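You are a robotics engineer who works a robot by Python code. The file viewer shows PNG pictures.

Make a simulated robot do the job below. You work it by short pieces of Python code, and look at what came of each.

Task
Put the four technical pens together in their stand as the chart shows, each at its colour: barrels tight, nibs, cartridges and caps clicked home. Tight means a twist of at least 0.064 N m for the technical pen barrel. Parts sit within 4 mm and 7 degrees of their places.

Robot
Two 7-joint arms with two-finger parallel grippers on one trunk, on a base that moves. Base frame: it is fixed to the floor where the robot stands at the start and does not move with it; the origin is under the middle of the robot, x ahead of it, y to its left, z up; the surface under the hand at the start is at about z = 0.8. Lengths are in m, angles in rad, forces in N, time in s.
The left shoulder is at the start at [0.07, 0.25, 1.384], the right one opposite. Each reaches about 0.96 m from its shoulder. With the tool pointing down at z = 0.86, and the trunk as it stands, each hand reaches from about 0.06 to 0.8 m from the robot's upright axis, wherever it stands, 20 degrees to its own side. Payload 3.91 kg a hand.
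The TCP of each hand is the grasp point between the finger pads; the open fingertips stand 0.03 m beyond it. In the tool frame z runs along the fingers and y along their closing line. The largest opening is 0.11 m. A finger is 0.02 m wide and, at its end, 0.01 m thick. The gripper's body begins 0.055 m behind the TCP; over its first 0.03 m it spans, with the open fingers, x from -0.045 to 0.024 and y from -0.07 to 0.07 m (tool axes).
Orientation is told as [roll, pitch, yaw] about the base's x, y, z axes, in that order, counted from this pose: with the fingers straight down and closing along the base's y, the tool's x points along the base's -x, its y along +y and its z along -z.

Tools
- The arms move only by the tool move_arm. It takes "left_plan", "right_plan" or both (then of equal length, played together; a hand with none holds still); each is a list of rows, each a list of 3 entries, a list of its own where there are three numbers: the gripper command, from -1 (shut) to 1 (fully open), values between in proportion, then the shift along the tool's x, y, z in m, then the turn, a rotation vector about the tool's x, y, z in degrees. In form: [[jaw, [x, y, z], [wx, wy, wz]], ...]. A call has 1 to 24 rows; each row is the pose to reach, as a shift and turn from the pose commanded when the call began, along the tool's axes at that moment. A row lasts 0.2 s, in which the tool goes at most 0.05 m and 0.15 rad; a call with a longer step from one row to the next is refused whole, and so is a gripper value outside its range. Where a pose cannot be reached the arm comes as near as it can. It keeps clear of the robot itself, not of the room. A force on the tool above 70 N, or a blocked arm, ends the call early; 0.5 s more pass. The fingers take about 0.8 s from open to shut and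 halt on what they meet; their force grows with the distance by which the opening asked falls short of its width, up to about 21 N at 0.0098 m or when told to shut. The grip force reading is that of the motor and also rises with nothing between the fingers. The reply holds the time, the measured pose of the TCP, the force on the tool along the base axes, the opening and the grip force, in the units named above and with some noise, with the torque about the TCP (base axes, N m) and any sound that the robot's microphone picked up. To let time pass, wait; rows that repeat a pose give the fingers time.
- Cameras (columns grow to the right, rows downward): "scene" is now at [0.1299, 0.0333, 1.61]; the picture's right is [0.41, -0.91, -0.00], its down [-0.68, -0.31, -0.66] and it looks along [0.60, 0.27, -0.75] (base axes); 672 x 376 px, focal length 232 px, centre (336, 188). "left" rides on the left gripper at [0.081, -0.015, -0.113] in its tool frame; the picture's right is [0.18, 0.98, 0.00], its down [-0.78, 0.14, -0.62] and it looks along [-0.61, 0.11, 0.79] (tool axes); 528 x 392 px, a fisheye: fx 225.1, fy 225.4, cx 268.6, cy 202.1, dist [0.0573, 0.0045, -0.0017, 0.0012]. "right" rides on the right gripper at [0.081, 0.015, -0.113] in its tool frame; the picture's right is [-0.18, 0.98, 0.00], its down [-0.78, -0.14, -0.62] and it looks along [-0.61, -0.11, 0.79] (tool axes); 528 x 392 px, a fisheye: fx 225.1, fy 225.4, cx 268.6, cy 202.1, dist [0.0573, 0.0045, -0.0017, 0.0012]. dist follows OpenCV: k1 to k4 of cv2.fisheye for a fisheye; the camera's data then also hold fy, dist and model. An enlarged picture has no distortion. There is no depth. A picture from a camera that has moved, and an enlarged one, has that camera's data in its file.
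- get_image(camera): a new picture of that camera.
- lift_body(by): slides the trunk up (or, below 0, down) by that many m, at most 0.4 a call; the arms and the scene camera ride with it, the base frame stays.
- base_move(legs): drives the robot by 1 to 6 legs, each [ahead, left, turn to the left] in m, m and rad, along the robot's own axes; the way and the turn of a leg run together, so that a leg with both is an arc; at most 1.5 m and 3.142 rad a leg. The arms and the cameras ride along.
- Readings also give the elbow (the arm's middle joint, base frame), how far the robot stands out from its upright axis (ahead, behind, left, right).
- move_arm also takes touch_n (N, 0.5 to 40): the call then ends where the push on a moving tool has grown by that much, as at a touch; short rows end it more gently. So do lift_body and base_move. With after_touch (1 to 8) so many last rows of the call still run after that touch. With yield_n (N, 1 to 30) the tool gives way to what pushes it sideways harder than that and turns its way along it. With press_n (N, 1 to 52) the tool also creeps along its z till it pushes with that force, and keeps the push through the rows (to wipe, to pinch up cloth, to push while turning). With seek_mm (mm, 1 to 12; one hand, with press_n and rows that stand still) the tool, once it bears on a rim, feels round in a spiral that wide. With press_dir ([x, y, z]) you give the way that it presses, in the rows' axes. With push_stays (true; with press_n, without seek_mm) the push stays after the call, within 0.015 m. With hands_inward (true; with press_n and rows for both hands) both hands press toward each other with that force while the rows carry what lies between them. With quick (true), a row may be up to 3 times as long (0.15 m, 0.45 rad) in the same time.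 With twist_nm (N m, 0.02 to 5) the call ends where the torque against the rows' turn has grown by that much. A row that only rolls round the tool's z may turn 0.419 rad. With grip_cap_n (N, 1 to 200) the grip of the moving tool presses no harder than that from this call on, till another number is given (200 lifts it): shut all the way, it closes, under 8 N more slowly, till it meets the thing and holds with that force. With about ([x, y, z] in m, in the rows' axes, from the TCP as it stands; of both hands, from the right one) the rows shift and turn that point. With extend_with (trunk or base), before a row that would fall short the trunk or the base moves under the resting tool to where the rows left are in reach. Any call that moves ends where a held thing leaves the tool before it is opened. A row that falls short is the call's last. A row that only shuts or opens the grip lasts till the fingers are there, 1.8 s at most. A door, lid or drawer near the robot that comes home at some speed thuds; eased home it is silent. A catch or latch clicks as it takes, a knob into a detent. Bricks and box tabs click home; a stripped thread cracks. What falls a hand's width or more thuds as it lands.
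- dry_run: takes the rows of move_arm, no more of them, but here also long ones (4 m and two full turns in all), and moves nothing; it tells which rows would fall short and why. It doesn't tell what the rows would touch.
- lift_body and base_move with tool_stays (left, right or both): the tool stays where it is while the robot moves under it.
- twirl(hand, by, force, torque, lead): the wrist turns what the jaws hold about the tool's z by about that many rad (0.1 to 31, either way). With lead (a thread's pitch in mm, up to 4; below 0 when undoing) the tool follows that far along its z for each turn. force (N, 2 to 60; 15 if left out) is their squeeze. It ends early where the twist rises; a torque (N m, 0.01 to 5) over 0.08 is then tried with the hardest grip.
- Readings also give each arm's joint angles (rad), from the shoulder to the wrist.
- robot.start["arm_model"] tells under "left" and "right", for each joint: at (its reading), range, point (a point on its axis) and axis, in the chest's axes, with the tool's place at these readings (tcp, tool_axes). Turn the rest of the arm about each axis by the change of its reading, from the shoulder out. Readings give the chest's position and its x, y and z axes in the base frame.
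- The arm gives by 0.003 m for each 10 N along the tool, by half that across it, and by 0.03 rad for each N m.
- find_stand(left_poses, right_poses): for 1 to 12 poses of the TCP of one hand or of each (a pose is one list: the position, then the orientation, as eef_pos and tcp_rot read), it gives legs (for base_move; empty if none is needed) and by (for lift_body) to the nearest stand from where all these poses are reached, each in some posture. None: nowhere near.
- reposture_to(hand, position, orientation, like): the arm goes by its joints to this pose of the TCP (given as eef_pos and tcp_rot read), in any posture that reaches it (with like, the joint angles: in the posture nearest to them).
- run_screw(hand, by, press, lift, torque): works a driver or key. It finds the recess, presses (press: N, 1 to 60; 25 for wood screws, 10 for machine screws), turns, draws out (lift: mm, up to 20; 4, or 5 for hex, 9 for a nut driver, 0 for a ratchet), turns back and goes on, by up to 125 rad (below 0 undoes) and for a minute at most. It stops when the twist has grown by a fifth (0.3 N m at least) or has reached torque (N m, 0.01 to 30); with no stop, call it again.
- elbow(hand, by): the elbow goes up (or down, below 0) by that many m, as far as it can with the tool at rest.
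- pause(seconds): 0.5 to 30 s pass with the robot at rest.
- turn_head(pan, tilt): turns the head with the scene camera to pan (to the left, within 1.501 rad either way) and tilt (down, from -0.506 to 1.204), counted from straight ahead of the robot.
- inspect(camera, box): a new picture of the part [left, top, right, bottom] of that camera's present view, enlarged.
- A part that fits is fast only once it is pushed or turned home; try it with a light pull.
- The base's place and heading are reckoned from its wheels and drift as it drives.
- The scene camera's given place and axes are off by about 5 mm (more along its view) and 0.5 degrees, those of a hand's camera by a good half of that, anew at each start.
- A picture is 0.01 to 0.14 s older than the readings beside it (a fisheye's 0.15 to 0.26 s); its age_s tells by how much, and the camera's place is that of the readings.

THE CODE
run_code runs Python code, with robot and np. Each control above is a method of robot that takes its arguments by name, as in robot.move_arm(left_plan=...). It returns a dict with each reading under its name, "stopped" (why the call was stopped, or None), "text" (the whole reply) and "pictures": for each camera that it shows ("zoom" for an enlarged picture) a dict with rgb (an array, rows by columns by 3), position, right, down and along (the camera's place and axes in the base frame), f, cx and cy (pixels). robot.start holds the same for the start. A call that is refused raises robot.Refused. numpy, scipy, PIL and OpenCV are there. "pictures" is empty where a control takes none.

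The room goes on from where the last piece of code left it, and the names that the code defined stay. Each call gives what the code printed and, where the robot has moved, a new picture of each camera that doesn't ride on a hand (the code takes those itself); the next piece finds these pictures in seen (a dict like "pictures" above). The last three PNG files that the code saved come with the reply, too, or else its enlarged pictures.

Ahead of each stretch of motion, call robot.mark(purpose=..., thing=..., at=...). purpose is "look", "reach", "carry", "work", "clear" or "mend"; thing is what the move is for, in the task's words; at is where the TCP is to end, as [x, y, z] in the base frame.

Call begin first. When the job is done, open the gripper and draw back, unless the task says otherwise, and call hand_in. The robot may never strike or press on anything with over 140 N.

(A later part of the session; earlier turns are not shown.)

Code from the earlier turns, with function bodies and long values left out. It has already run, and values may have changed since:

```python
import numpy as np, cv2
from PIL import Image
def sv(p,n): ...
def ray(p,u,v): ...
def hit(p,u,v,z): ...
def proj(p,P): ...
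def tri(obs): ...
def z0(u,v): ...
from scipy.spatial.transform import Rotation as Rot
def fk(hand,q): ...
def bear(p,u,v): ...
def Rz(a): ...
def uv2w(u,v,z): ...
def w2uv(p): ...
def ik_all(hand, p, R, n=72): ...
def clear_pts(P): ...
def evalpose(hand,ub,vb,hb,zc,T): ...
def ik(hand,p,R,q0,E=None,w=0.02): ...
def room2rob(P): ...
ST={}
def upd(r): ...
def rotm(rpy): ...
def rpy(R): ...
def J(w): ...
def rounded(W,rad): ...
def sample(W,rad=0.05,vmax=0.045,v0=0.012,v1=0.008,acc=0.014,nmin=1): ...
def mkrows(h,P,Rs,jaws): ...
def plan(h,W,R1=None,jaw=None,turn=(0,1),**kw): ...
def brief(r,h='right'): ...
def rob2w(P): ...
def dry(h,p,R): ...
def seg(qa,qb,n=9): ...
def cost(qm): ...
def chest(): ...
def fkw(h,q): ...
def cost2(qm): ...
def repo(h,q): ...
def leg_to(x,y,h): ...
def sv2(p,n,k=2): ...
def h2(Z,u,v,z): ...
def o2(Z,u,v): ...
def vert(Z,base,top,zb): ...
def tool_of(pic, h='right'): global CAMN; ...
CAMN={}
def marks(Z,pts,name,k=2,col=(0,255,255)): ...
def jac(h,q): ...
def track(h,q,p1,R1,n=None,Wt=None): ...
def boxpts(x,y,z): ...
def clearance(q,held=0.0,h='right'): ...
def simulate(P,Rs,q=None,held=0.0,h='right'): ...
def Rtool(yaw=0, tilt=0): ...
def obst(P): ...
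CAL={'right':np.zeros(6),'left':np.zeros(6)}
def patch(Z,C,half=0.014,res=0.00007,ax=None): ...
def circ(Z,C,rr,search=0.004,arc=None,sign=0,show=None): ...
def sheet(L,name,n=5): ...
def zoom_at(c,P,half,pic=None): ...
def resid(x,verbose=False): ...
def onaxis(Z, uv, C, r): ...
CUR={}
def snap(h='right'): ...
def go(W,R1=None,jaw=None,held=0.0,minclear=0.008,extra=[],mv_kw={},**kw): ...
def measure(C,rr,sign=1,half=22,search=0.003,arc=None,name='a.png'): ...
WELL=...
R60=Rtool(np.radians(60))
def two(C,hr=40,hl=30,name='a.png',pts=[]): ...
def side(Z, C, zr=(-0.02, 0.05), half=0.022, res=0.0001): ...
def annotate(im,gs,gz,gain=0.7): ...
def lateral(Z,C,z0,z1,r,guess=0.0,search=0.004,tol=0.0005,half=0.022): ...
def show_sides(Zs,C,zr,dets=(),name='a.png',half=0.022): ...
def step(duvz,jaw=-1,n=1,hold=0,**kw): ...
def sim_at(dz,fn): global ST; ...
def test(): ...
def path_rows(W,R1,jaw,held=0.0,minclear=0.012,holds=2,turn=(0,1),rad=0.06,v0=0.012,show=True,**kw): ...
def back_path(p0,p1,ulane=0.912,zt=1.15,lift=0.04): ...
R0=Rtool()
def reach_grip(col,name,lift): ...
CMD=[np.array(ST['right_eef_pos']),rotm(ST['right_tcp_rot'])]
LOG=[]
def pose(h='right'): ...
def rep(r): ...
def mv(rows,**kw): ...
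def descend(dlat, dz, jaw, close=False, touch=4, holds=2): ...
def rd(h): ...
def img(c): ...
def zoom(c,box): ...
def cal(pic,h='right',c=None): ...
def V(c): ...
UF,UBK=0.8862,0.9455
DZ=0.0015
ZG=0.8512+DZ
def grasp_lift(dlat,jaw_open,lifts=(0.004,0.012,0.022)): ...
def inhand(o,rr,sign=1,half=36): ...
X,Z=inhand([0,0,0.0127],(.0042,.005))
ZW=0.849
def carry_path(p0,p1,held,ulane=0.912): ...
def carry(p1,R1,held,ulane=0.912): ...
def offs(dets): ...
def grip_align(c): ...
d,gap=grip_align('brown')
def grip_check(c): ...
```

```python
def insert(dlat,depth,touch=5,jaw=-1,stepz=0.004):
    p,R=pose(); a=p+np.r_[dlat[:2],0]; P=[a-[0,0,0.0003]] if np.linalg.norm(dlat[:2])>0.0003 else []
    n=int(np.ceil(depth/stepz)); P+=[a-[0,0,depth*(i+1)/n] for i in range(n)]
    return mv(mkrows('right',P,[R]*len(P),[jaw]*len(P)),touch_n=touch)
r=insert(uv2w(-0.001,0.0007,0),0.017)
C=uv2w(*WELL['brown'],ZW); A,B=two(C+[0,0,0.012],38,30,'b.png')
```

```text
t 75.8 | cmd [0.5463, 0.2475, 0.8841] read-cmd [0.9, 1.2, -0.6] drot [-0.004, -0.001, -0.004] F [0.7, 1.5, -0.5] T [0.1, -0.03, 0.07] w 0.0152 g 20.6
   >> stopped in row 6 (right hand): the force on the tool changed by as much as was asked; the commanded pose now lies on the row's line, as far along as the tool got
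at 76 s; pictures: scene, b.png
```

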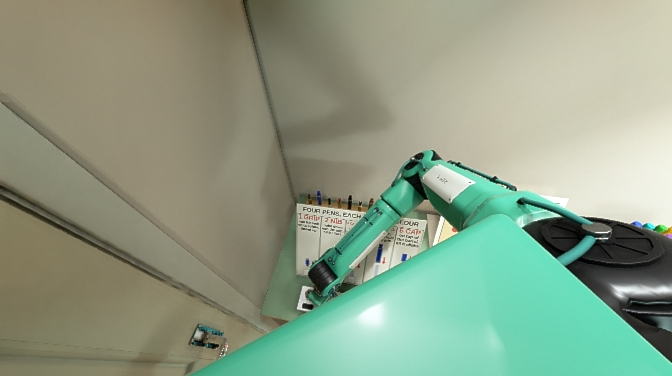

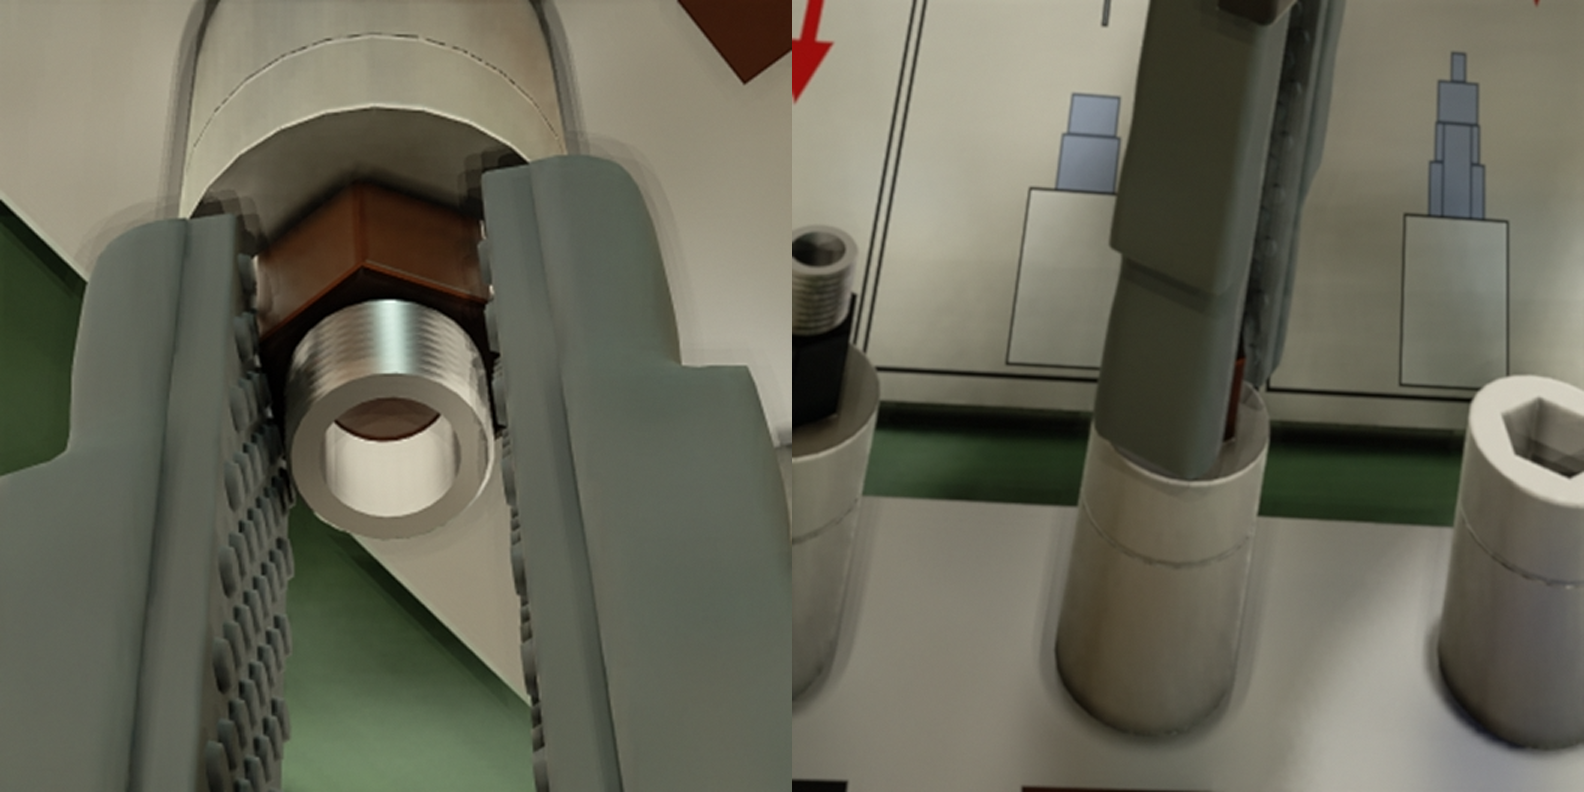

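```python
def release(name,w,lifts=(0.008,0.022,0.04)):
    p,R=pose(); robot.mark(purpose='clear',thing=name,at=(p+[0,0,lifts[-1]]).tolist())
    P=[p]+[p+[0,0,z] for z in lifts]
    return mv(mkrows('right',P,[R]*len(P),[J(w)]*len(P)))
def back_path(p0,p1,ulane=0.912,zt=1.15):
    a,b=w2uv(p0),w2uv(p1); f=lambda t:a[1]+t*(b[1]-a[1])
    W=[(a[0]+0.004,a[1],a[2]+0.035),(0.68,f(0.35),zt),(0.83,f(0.7),zt),(ulane,f(0.97),zt-0.095),(ulane,b[1],max(b[2]+0.035,0.94)),b]
    return [uv2w(*w) for w in W]
def reach(name,G,R,w,hover,ulane=0.912):
    robot.mark(purpose='reach',thing=name,at=G.tolist())
    return mv(path_rows(back_path(pose()[0],G+[0,0,hover],ulane),R,J(w),turn=(0.08,0.55),rad=[0.025,0.06,0.06,0.06,0.025],v0=0.02))
r=release('brown grip',0.028); A,B=two(C+[0,0,0.012],38,30,'b.png')
G=uv2w(UF,V(5),ZG+0.0127); r=reach('red grip',G,R0,0.028,0.031)
X,Z=measure(uv2w(UF,V(5),ZG),(.0042,.005),half=45,search=0.007)
```

```text
t 77.3 | cmd [0.5463, 0.2475, 0.9241] read-cmd [1.5, 1.9, -1.4] drot [-0.004, -0.001, -0.004] F [-0.3, 0.4, 0.2] T [-0.01, 0.04, -0.02] w 0.0286 g 0.2
19 rows upper:94w fore:30w wrist:32w body:35w cam:17c fing:44c held:46c lim:0.31 q [1.04, 0.67, -1.81, 1.25, 1.29, -0.92, 1.35]
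t 81.6 | cmd [0.8862, 0.2322, 0.8964] read-cmd [2.7, 0.6, 1.4] drot [-0.0, -0.007, -0.004] F [0.4, 0.3, -1.3] T [0.0, 0.03, 0.01] w 0.0286 g 0.0
centre [0.8876 0.2302 0.8527] r 4.57 score 1.84 in tool [ 1.53 -2.57 45.09]
at 82 s; pictures: scene, b.png, a.png
```

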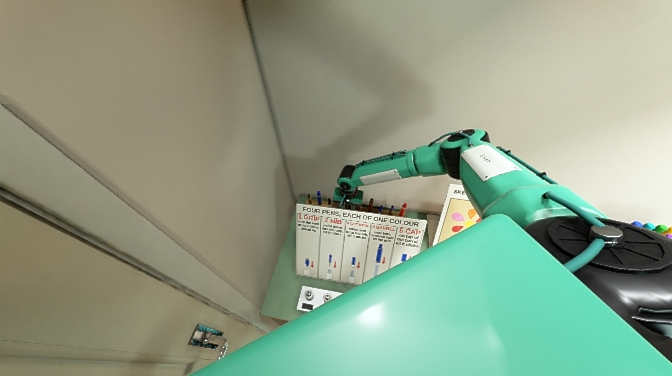

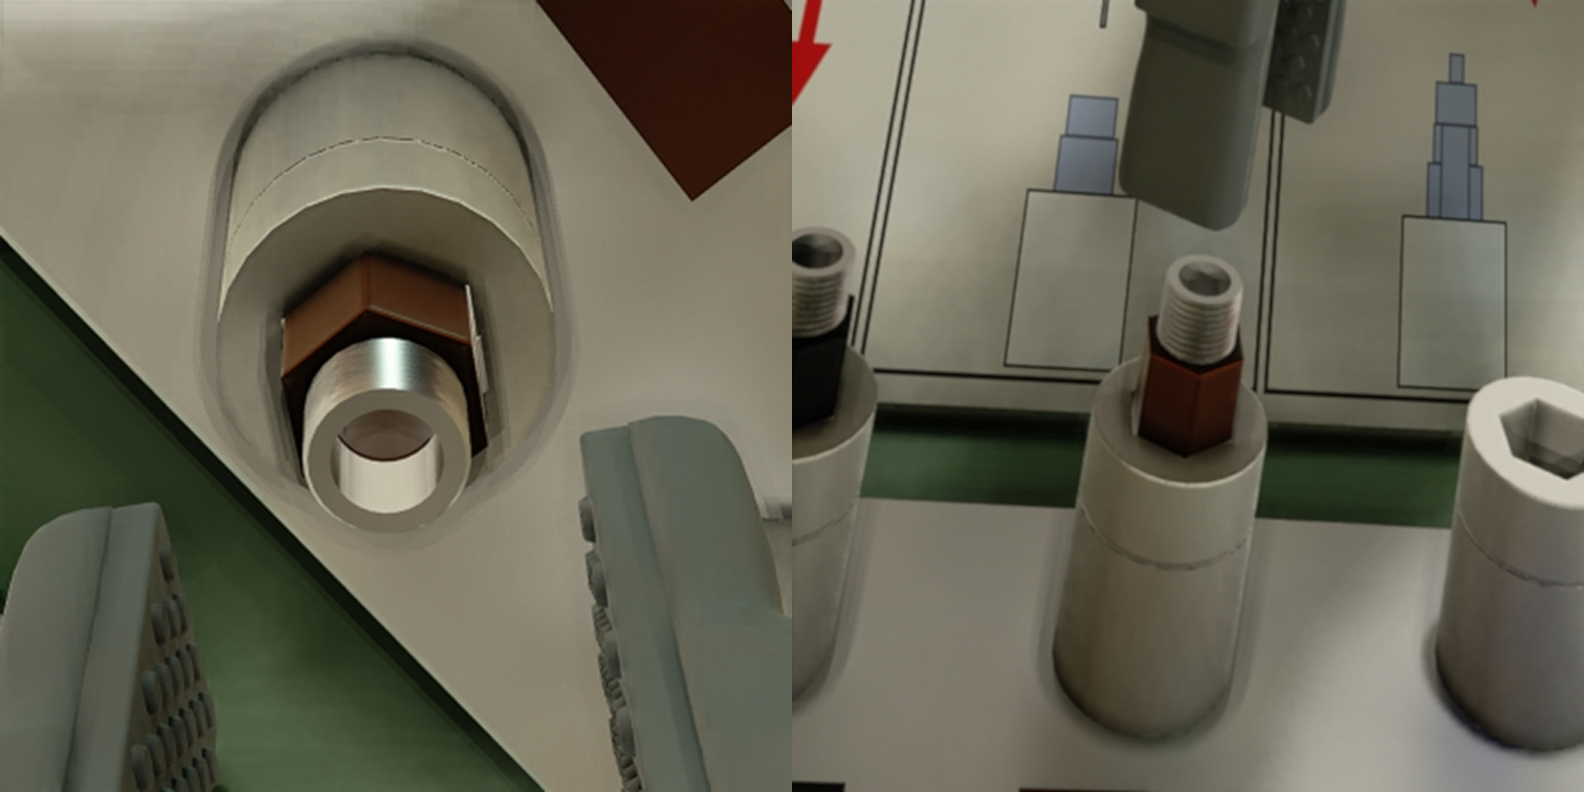

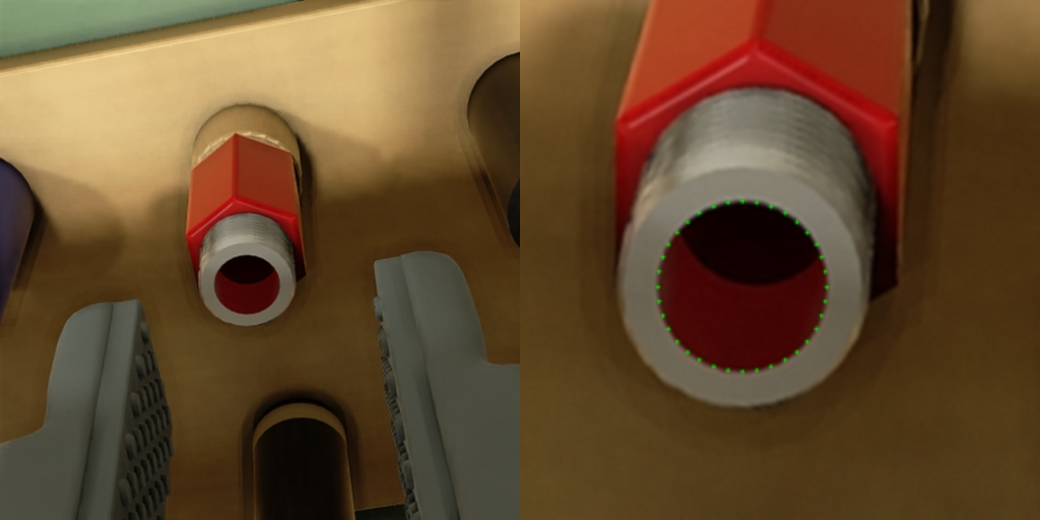

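```python
def take(X,Z,dz_top,w,name,dest,lifts=(0.004,0.012,0.022)):
    p,R=Z['tool']; o=X-p
    r=descend(o,-o[2]-dz_top,J(w),holds=0); assert not r['stopped']
    robot.mark(purpose='carry',thing=name,at=dest.tolist())
    return grasp_lift(np.zeros(3),J(w),lifts)
r=take(X,Z,0.0127,0.028,'red grip',uv2w(*WELL['red'],0.883)); assert 0.014<r['right_gripper_width']<0.0165
X,Z=inhand([0,0,0.0127],(.0042,.005))
WOFF=np.array([-0.0012,-0.0032])
r=carry(uv2w(*(WELL['red']+WOFF),0.913),R60,0.058)
d,gap=grip_align('red'); print(gap)
```

```text
t 84.4 | cmd [0.885, 0.2296, 0.864] read-cmd [3.1, 0.6, 0.2] drot [-0.0, -0.007, -0.004] F [0.1, 0.0, 0.7] T [0.03, -0.02, 0.04] w 0.0286 g 0.0
t 85.9 | cmd [0.885, 0.2296, 0.886] read-cmd [3.1, 3.0, 0.5] drot [-0.0, -0.007, -0.004] F [-0.3, 0.3, -0.2] T [0.01, 0.02, 0.04] w 0.0152 g 20.8
centre [0.8879 0.2324 0.8738] r 4.62 score 1.6 in tool [ 0.2 -0.1 12.7]
21 rows upper:101w fore:28w wrist:30w body:33w cam:20c fing:63c held:27c lim:0.13 q [0.89, 0.78, -2.15, 2.11, 0.48, -1.1, 1.37]
t 90.6 | cmd [0.5468, 0.1155, 0.913] read-cmd [2.4, 2.3, -0.3] drot [-0.002, -0.005, -0.001] F [-0.8, 0.7, 0.7] T [0.01, 0.0, 0.03] w 0.0152 g 21.0
well [0.5494 0.1173 0.849 ] 0.0152 part-well by right cam [-0.1  0.1 18. ]
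left off 0.9 shift [0.68 0.64 0.  ]
0.018000571248809827
at 91 s; pictures: scene, b.png, a.png
```

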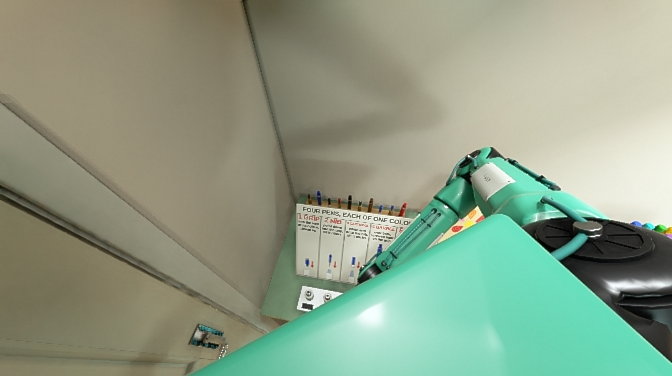

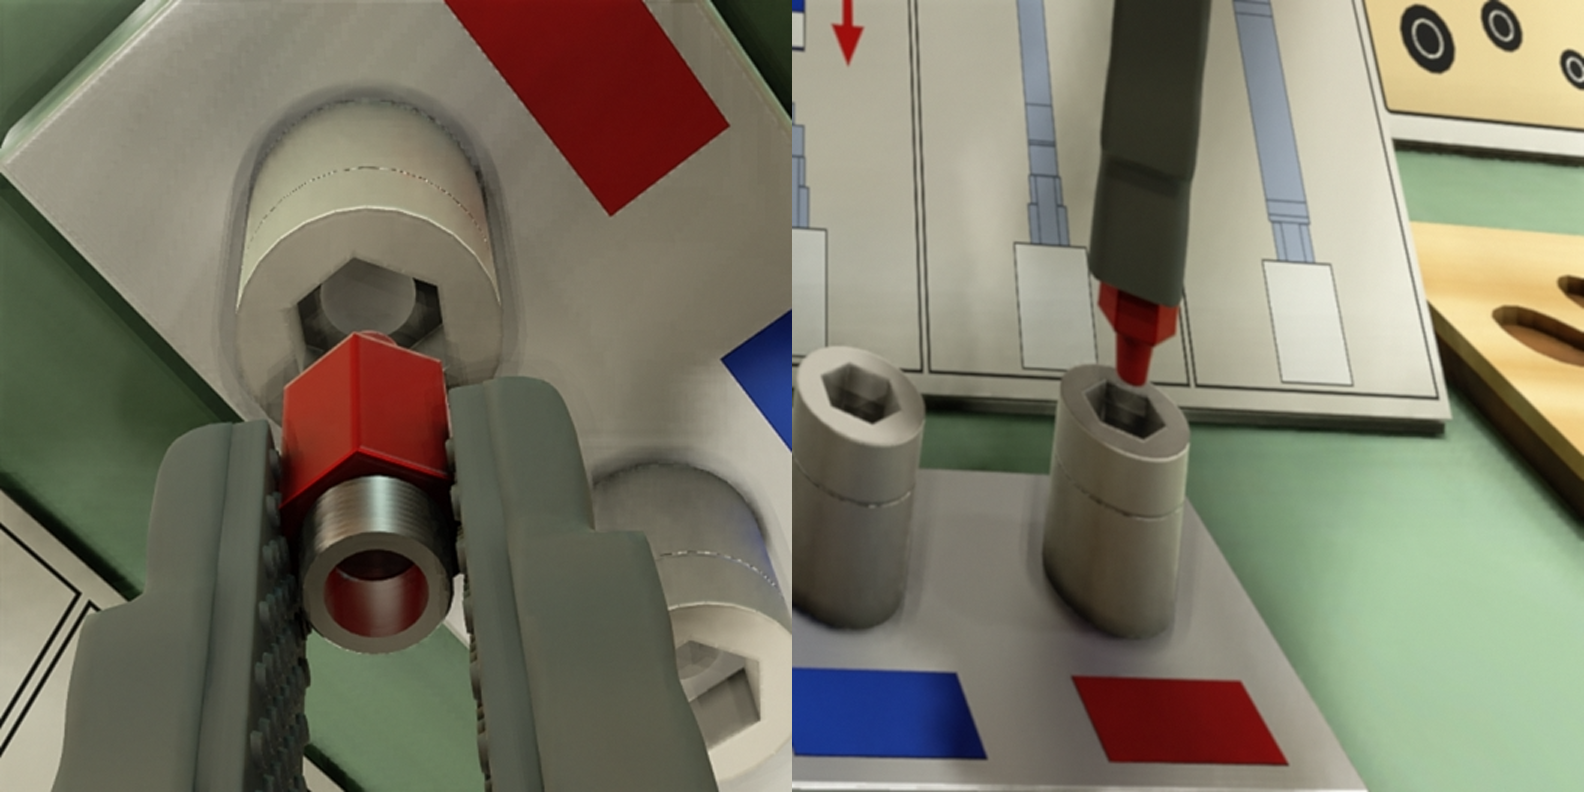

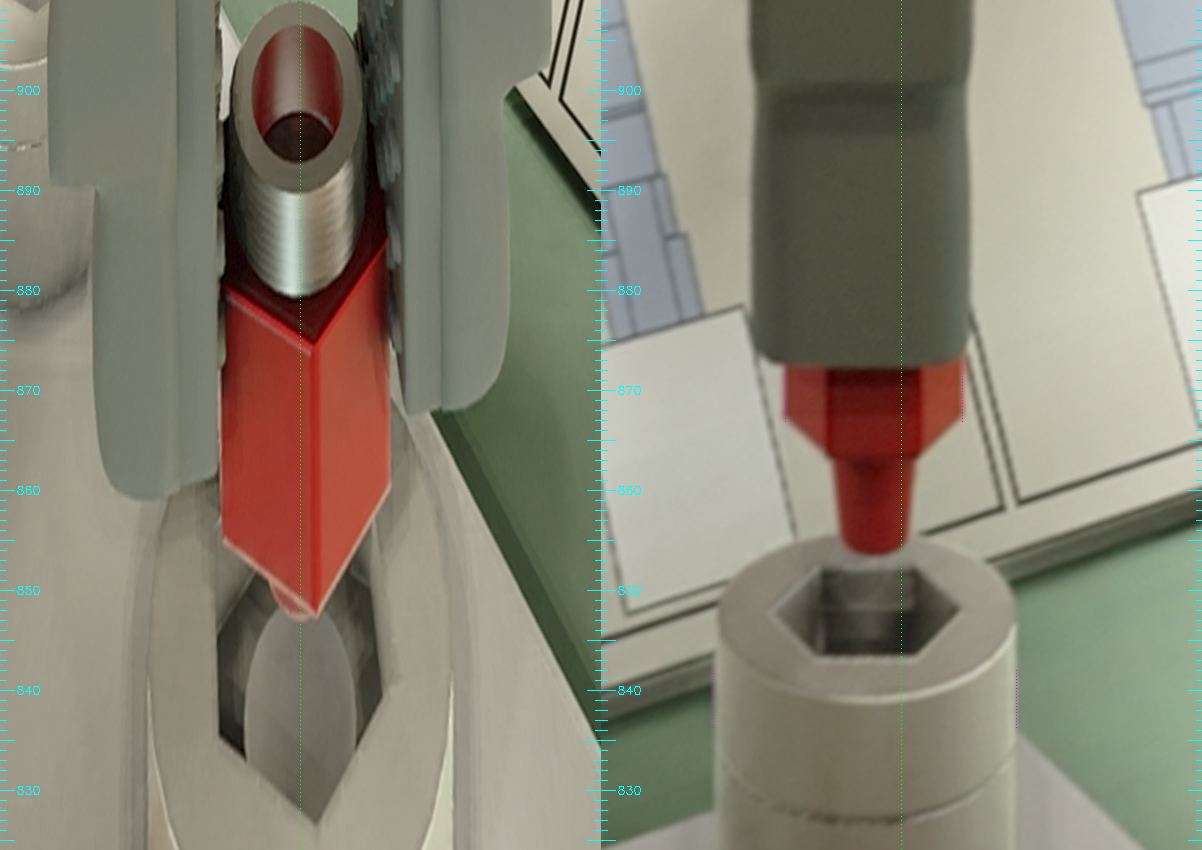

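```python
r=descend(uv2w(0,0.0006,0),gap-0.0015,-1)
d=grip_check('red')
```

```text
t 92.2 | cmd [0.5468, 0.1161, 0.8965] read-cmd [4.1, 2.3, -0.7] drot [-0.004, -0.004, -0.001] F [-1.0, 0.3, 0.7] T [0.0, 0.0, 0.01] w 0.0152 g 21.2
well [0.5504 0.1183 0.849 ] 0.0149 part-well by right cam [ 0.7 -0.4  1.1]
at 92 s; pictures: scene, b.png, a.png, c.png
```

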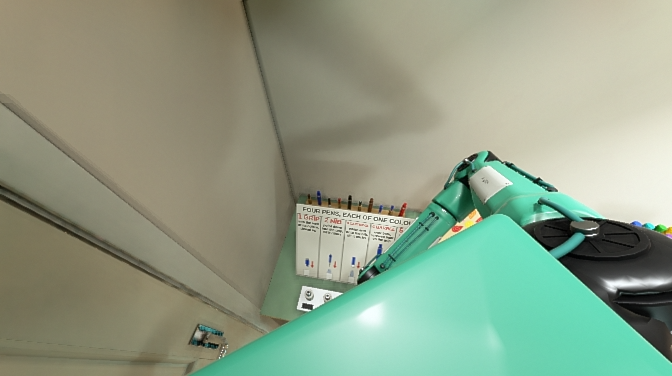

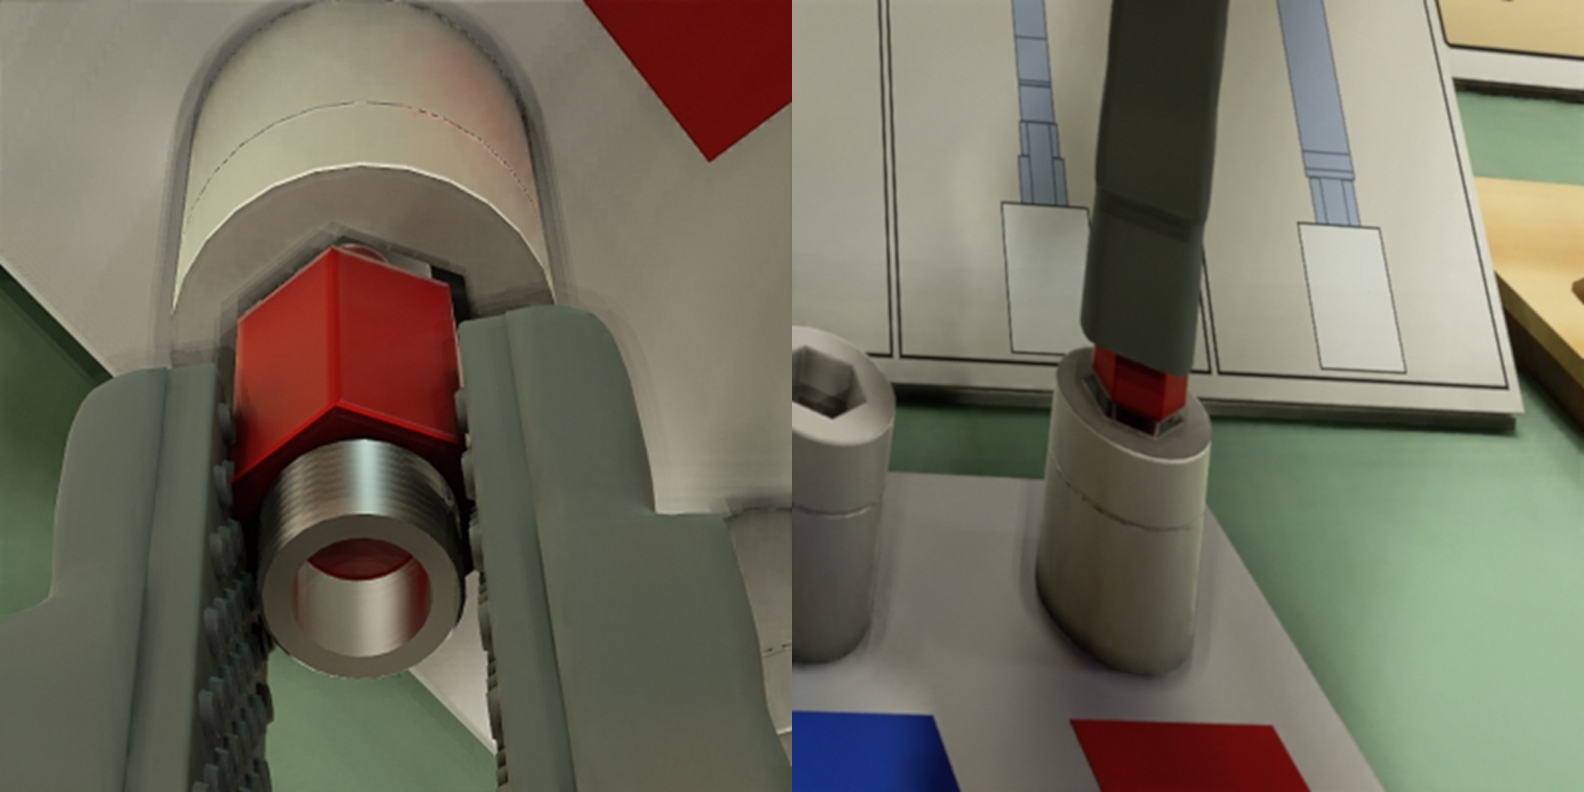

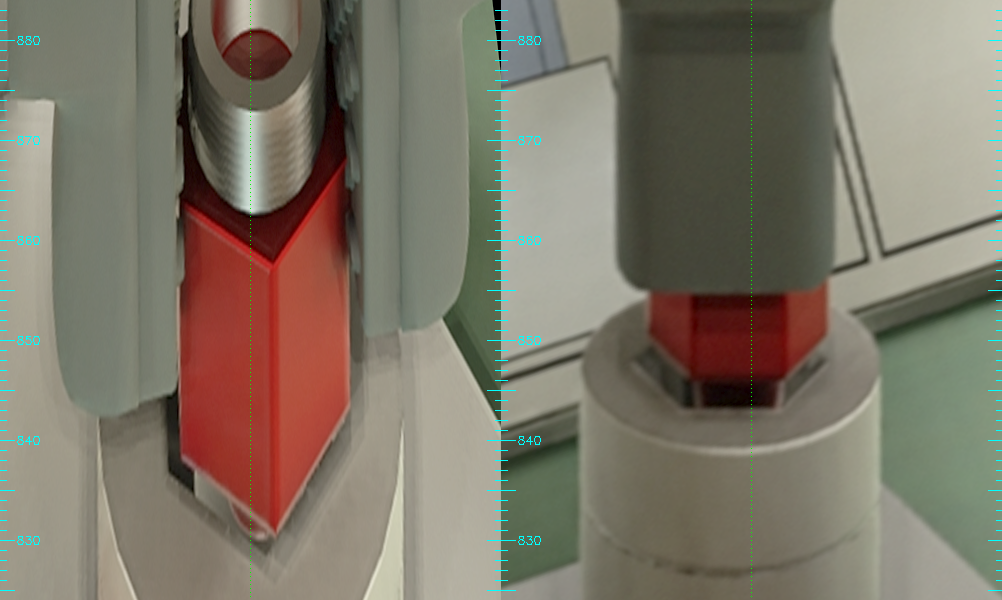

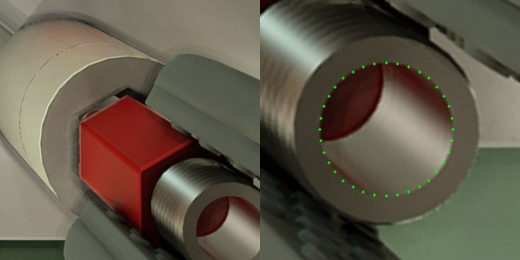

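```python
r=insert(uv2w(-0.0003,0.0009,0),0.017); assert r['right_eef_pos'][2]<0.8855
C=uv2w(*WELL['red'],ZW)
r=release('red grip',0.028); A,B=two(C+[0,0,0.012],38,30,'b.png')
ROFF=uv2w(-0.0012,-0.0022,0)
G=uv2w(UF,V(8),ZG+0.0127)+ROFF; r=reach('blue grip',G,R0,0.028,0.029)
X,Z=measure(uv2w(UF,V(8),ZG),(.0042,.005),half=45,search=0.007)
```

```text
t 93.5 | cmd [0.5465, 0.117, 0.8948] read-cmd [0.5, 1.4, -0.7] drot [-0.004, -0.004, -0.001] F [0.9, -0.3, 0.0] T [0.01, -0.02, 0.0] w 0.0152 g 21.0
   >> stopped in row 4 (right hand): the force on the tool changed by as much as was asked; the commanded pose now lies on the row's line, as far along as the tool got
Traceback (most recent call last):
  File "code67", line 2, in <module>
    r=insert(uv2w(-0.0003,0.0009,0),0.017); assert r['right_eef_pos'][2]<0.8855
                                                   ^^^^^^^^^^^^^^^^^^^^^^^^^^^^
AssertionError
at 93 s; pictures: scene
```

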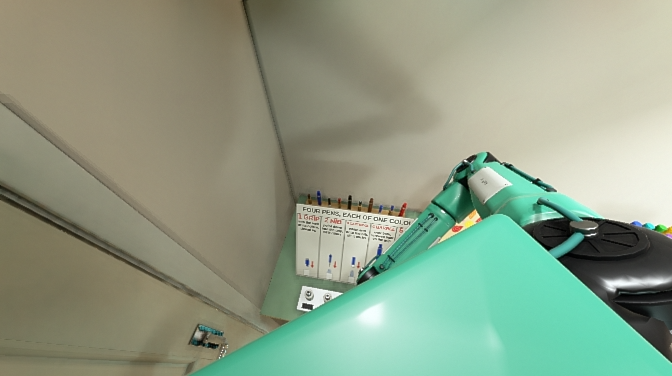

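```python
d=grip_check('red')
```

```text
well [0.548  0.1172 0.849 ] 0.015 part-well by right cam [-0.9  0.7 -0.6]
at 93 s; pictures: b.png, a.png, c.png
```

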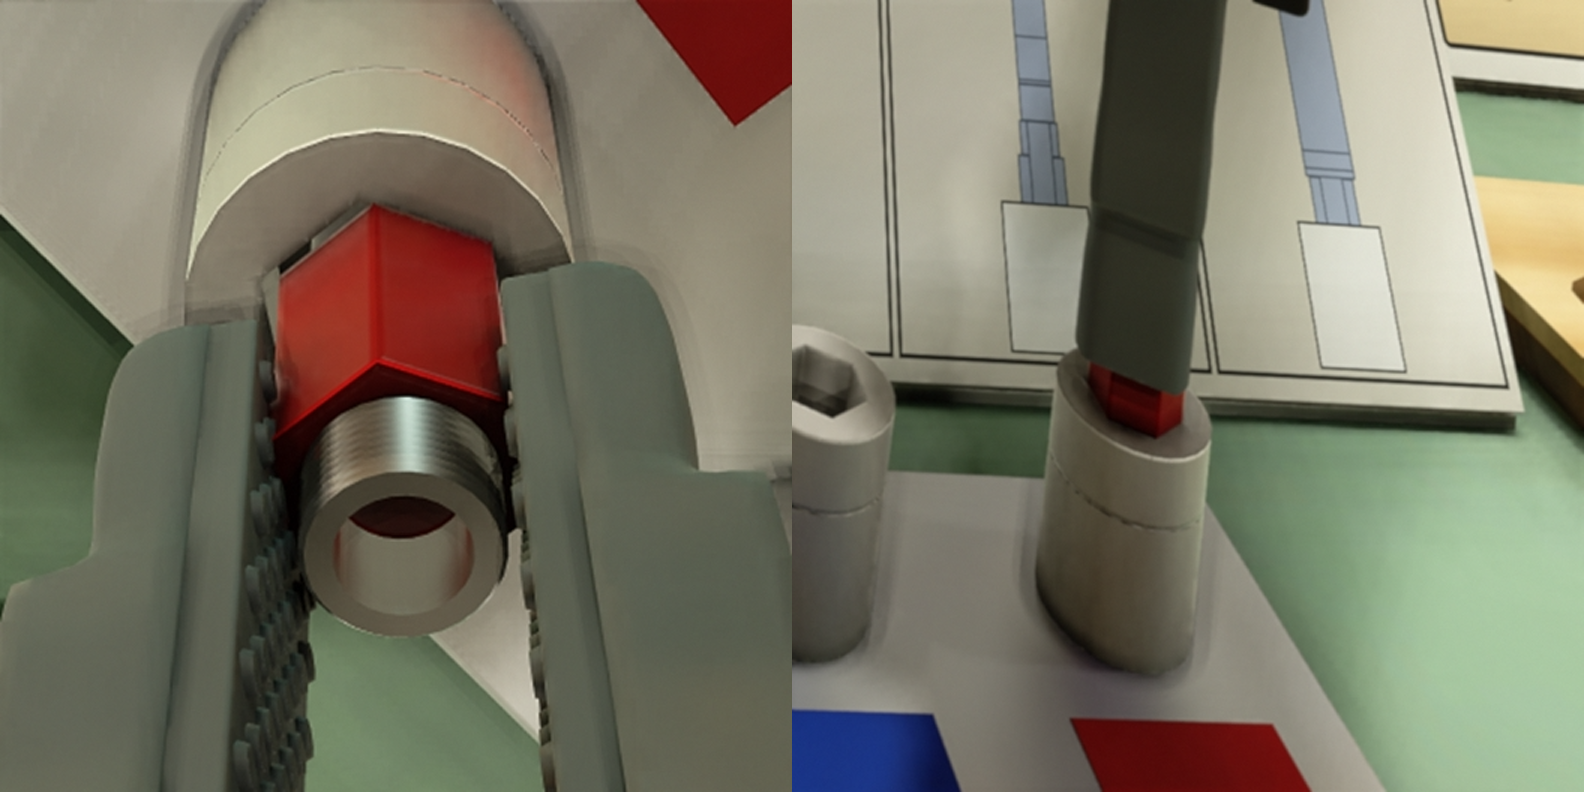

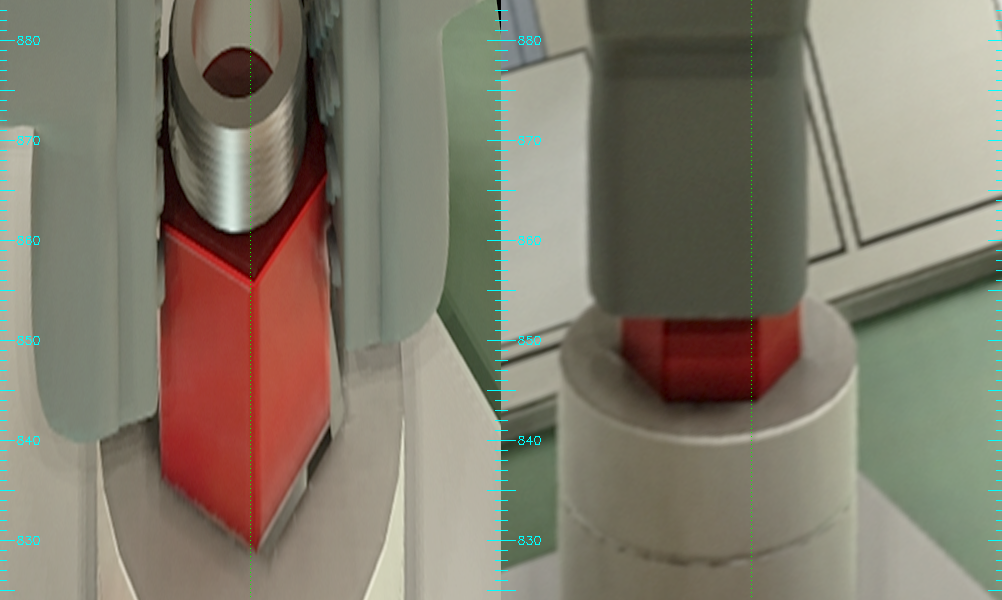

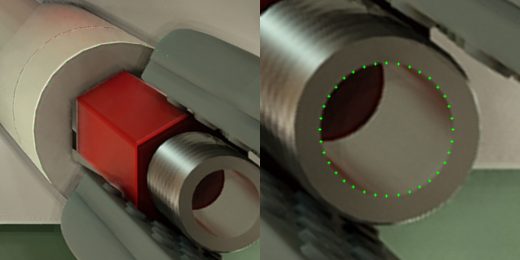

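```python
def seek(press,mm=2,tilt=False,n=2):
    kw=dict(press_n=press,seek_mm=mm)
    if tilt: kw['press_dir']=(pose()[1].T@[0,0,-1.]).tolist()
    return mv([[-1,[0,0,0],[0,0,0]]]*n,**kw)
robot.mark(purpose='work',thing='red grip',at=uv2w(*WELL['red'],0.883).tolist())
r=seek(8,2); print(r['text'])
C=uv2w(*WELL['red'],ZW); A,B=two(C+[0,0,0.012],38,30,'b.png')
```

```text
t 96.3 | cmd [0.5484, 0.1161, 0.8823] read-cmd [0.5, 1.4, -0.7] drot [-0.003, -0.014, -0.001] F [-0.2, -0.9, 2.5] T [-0.01, -0.04, 0.02] w 0.0152 g 21.0
   >> the right tool went since the first touch: [0.0, -0.0001, -0.011]
   >> stopped in row 2 (right hand): it sank and bears again, or is held from two sides; the commanded pose is now the measured one
clock: 96.3
left_eef_pos: [0.3236, 0.3228, 1.0851]
left_tcp_rot: [-0.008, -1.082, -0.165]
left_wrist_force: [-0.6, -0.3, -0.2]
left_mean force: [0.03, 0.01, -0.04]
left_torque: [0.0, 0.01, -0.02]
left_gripper_width: 0.1098
left_grip_force: 0.0
left_joint angles: [-0.841, 0.574, -0.604, 2.402, 0.061, -0.354, -0.208]
left_elbow: [-0.2036, 0.3911, 1.2444]
right_eef_pos: [0.537, 0.1637, 0.8816]
right_tcp_rot: [-0.014, -0.003, 1.131]
right_wrist_force: [-0.2, -0.9, 2.5]
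right_mean force: [1.48, -0.48, 4.12]
right_torque: [-0.01, -0.04, 0.02]
right_gripper_width: 0.0152
right_grip_force: 21.0
right_joint angles: [0.836, 0.733, -2.143, 2.011, 0.445, -1.068, 1.375]
right_elbow: [0.7793, -0.0275, 1.2694]
right joints allow a turn about the tool's z of: [3.316, -4.712]
the right tool went since the first touch: [0.0, -0.0001, -0.011]
trunk travel left (down, up): [-0.92, 0.02]
robot x, y, heading: [0.2238, 0.1621, 0.716]
stands out: [0.37, 0.29, 0.54, 0.588]
chest position: [0.2291, 0.1609, 1.4841]
chest axes: [[0.754, 0.6569, -0.001], [-0.6569, 0.754, 0.0004], [0.001, 0.0004, 1.0]]
head pan, tilt: [-0.449, 0.899]
stopped in row 2 (right hand): it sank and bears again, or is held from two sides; the commanded pose is now the measured one
at 96 s; pictures: scene, b.png
```

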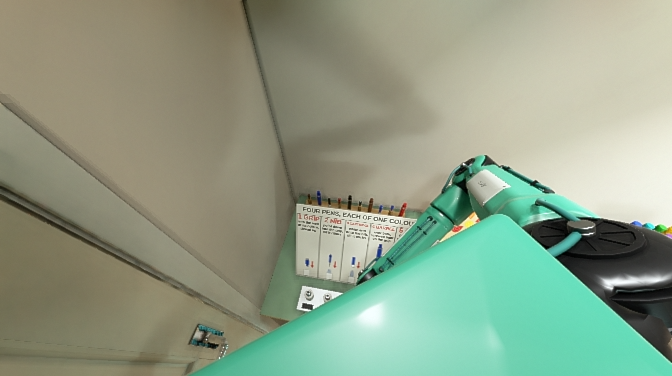

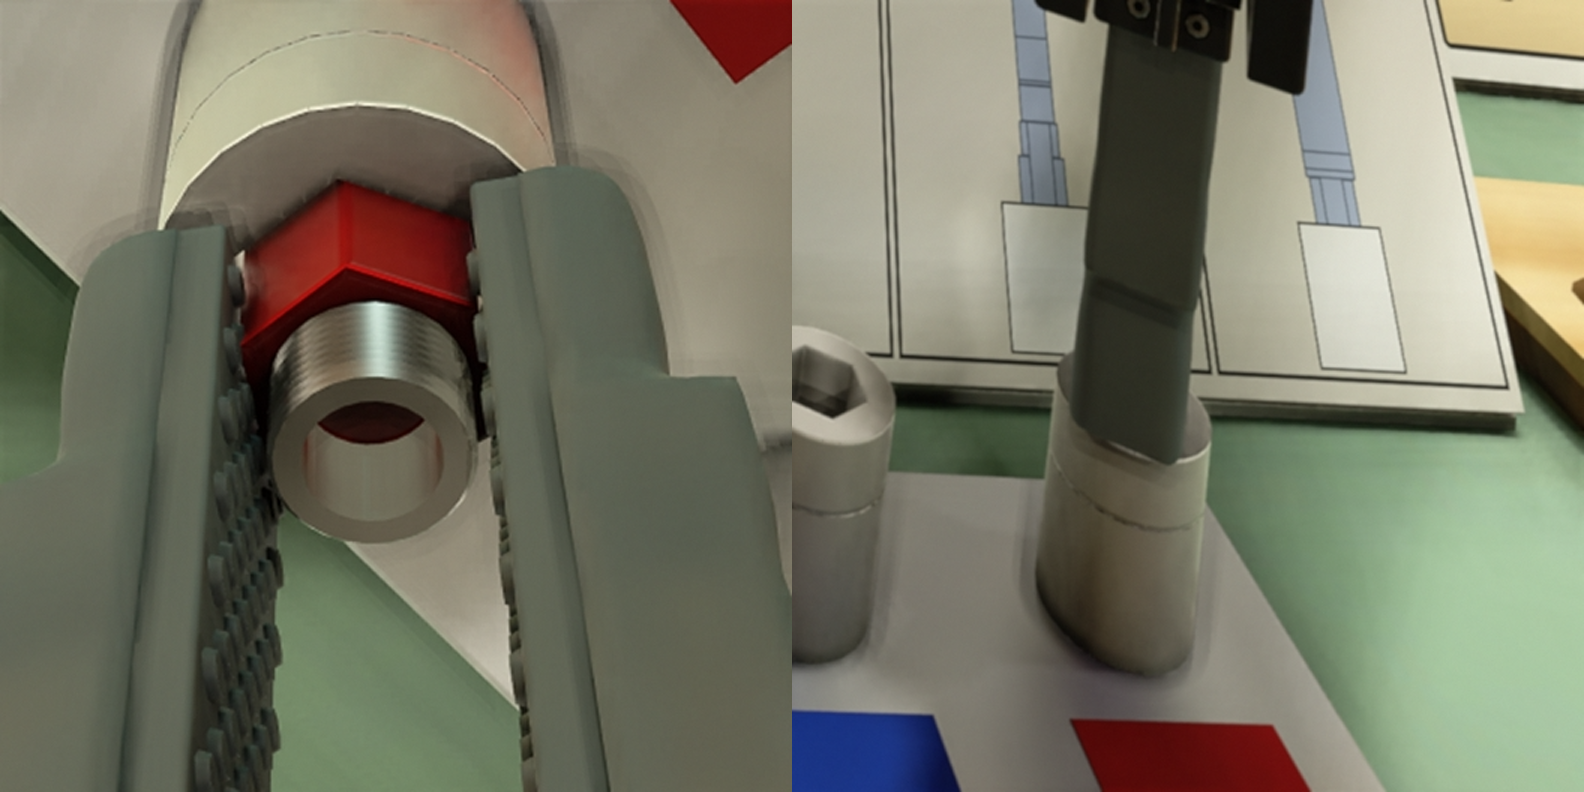

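```python
def mv(rows,**kw):
    p0,R0_=pose(); before=np.array(ST['right_eef_pos'])
    r=upd(robot.move_arm(right_plan=rows,**kw))
    last=rows[-1]; d=R0_@np.array(last[1]); R1=R0_@Rot.from_rotvec(np.radians(last[2])).as_matrix()
    if r['stopped'] or 'press_n' in kw:
        act=np.array(r['right_eef_pos'])-before; d=np.r_[d[:2],act[2]]
        if 'twist_nm' in kw: R1=Rz(Rot.from_matrix(rotm(r['right_tcp_rot'])@R0_.T).as_rotvec()[2])@R0_
    CMD[0]=p0+d; CMD[1]=R1
    if 'now the measured one' in r['text']: CMD[0],CMD[1]=rd('right')
    snap(); rep(r); LOG.append((CMD[0].copy(),CMD[1].copy(),dict(ST))); return r
CMD[0],CMD[1]=rd('right')
r=release('red grip',0.028); A,B=two(C+[0,0,0.012],38,30,'b.png')
ROFF=uv2w(-0.0012,-0.0012,0)
G=uv2w(UF,V(8),ZG+0.0127)+ROFF; r=reach('blue grip',G,R0,0.028,0.031)
X,Z=measure(uv2w(UF,V(8),ZG),(.0042,.005),half=45,search=0.007)
```

```text
t 98.4 | cmd [0.549, 0.1175, 0.9216] read-cmd [-0.9, -0.7, -0.8] drot [0.001, 0.004, 0.001] F [0.6, -0.3, -0.4] T [0.0, -0.01, -0.02] w 0.0284 g 0.0
20 rows upper:91w fore:29w wrist:31w body:34w cam:16c fing:45c held:49c lim:0.20 q [1.02, 0.35, -1.69, 0.89, 1.33, -1.02, 1.28]
t 103.5 | cmd [0.885, 0.3705, 0.8964] read-cmd [-0.9, 1.8, -1.0] drot [-0.0, 0.003, 0.001] F [-0.5, 0.1, 0.8] T [-0.02, 0.01, -0.01] w 0.0284 g 0.1
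centre [0.8861 0.3684 0.8527] r 4.6 score 1.74 in tool [-2.08 -3.93 42.69]
at 104 s; pictures: scene, b.png, a.png
```

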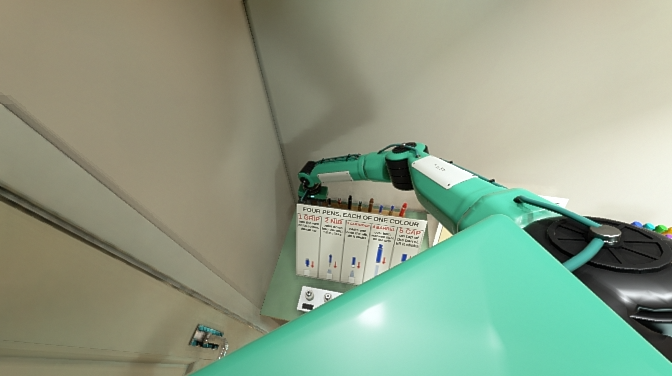

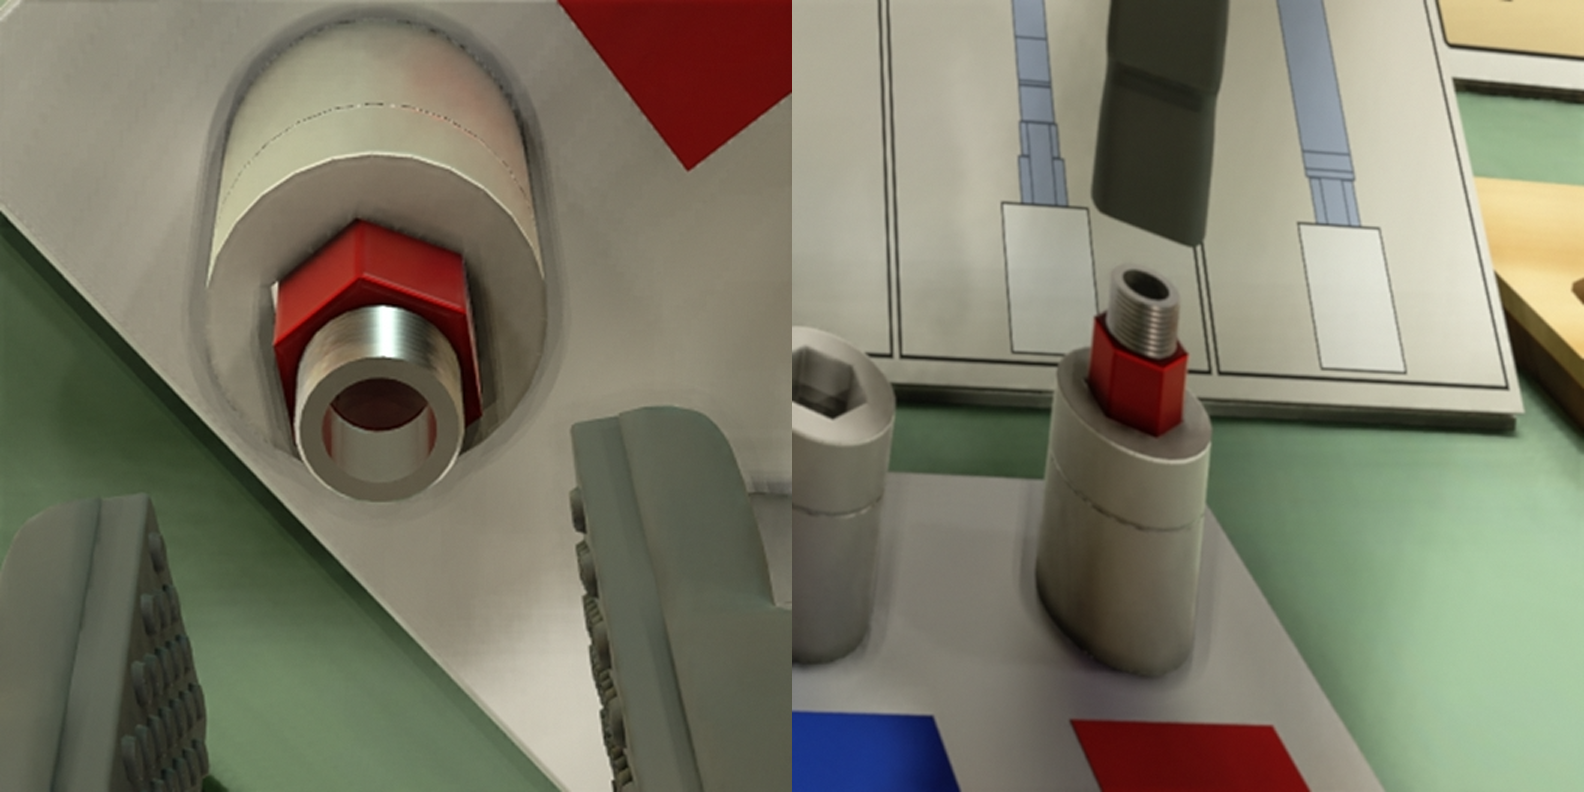

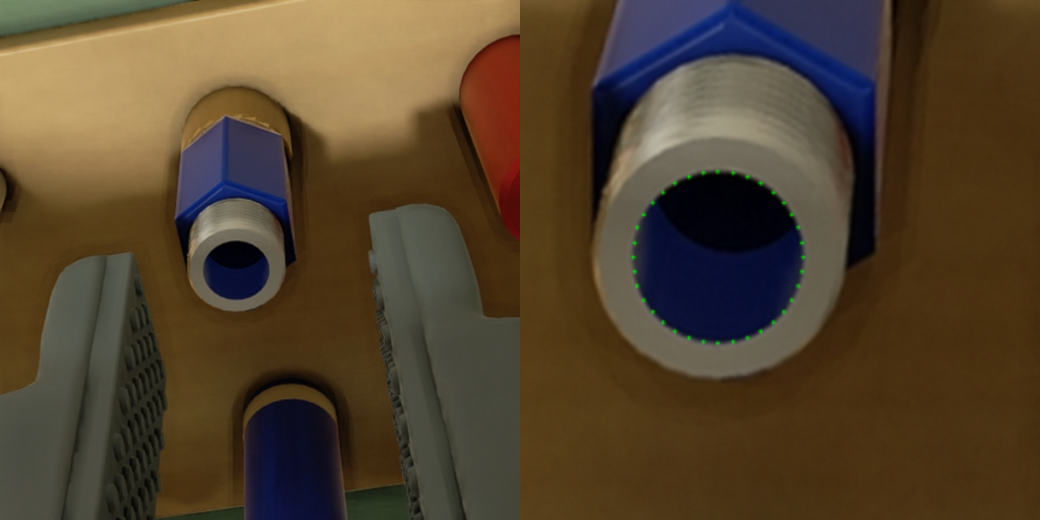

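```python
def V(c): return 0.0003+0.046*c
ZN9=cal(zoom_at('right',uv2w(UBK,V(9),0.85),40,CUR['right'])); ZN6=cal(zoom_at('right',uv2w(UBK,V(6),0.85),40,CUR['right']))
show_sides((ZN9,),uv2w(UBK,V(9),0.85),(-0.05,0.04),name='c.png'); im9=np.array(Image.open('c.png')); show_sides((ZN6,),uv2w(UBK,V(6),0.85),(-0.05,0.04),name='c.png'); im6=np.array(Image.open('c.png'))
r=take(X,Z,0.0127,0.028,'blue grip',uv2w(*WELL['blue'],0.883)); assert 0.014<r['right_gripper_width']<0.0165
X,Z=inhand([0,0,0.0127],(.0042,.005))
for c in WELL: WELL[c]=np.array([0.548,0.3155-0.066*list(WELL).index(c)])
r=carry(uv2w(*(WELL['blue']+[0.0005,-0.001]),0.912),R60,0.058)
d,gap=grip_align('blue'); print(gap)
Image.fromarray(np.hstack([im9,im6])).save('c.png')
```

```text
t 105.5 | cmd [0.887, 0.3666, 0.8664] read-cmd [-0.6, 1.5, -0.4] drot [-0.002, 0.005, 0.001] F [0.1, -0.1, 0.3] T [-0.01, -0.02, -0.03] w 0.0284 g 0.0
t 107.0 | cmd [0.887, 0.3666, 0.8884] read-cmd [-0.4, 0.6, -0.6] drot [-0.002, 0.004, -0.001] F [0.3, -0.8, 0.1] T [0.0, 0.01, 0.01] w 0.0154 g 20.6
centre [0.8863 0.3671 0.8751] r 4.57 score 1.47 in tool [ 1.90e-01 -1.00e-02  1.27e+01]
21 rows upper:90w fore:30w wrist:32w body:35w cam:19c fing:62c held:26c lim:0.26 q [0.91, 0.63, -2.08, 2.02, 0.6, -1.14, 1.36]
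t 111.8 | cmd [0.5485, 0.1825, 0.912] read-cmd [1.4, -0.5, -1.2] drot [-0.001, 0.002, 0.002] F [-0.2, 0.4, 0.7] T [0.01, 0.01, 0.03] w 0.0154 g 20.4
well [0.5492 0.1827 0.849 ] 0.0152 part-well by right cam [ 0.6 -1.  16.1]
left off 3.05 shift [0.86 2.94 0.  ]
0.01610011424992197
at 112 s; pictures: scene, b.png, a.png, c.png
```

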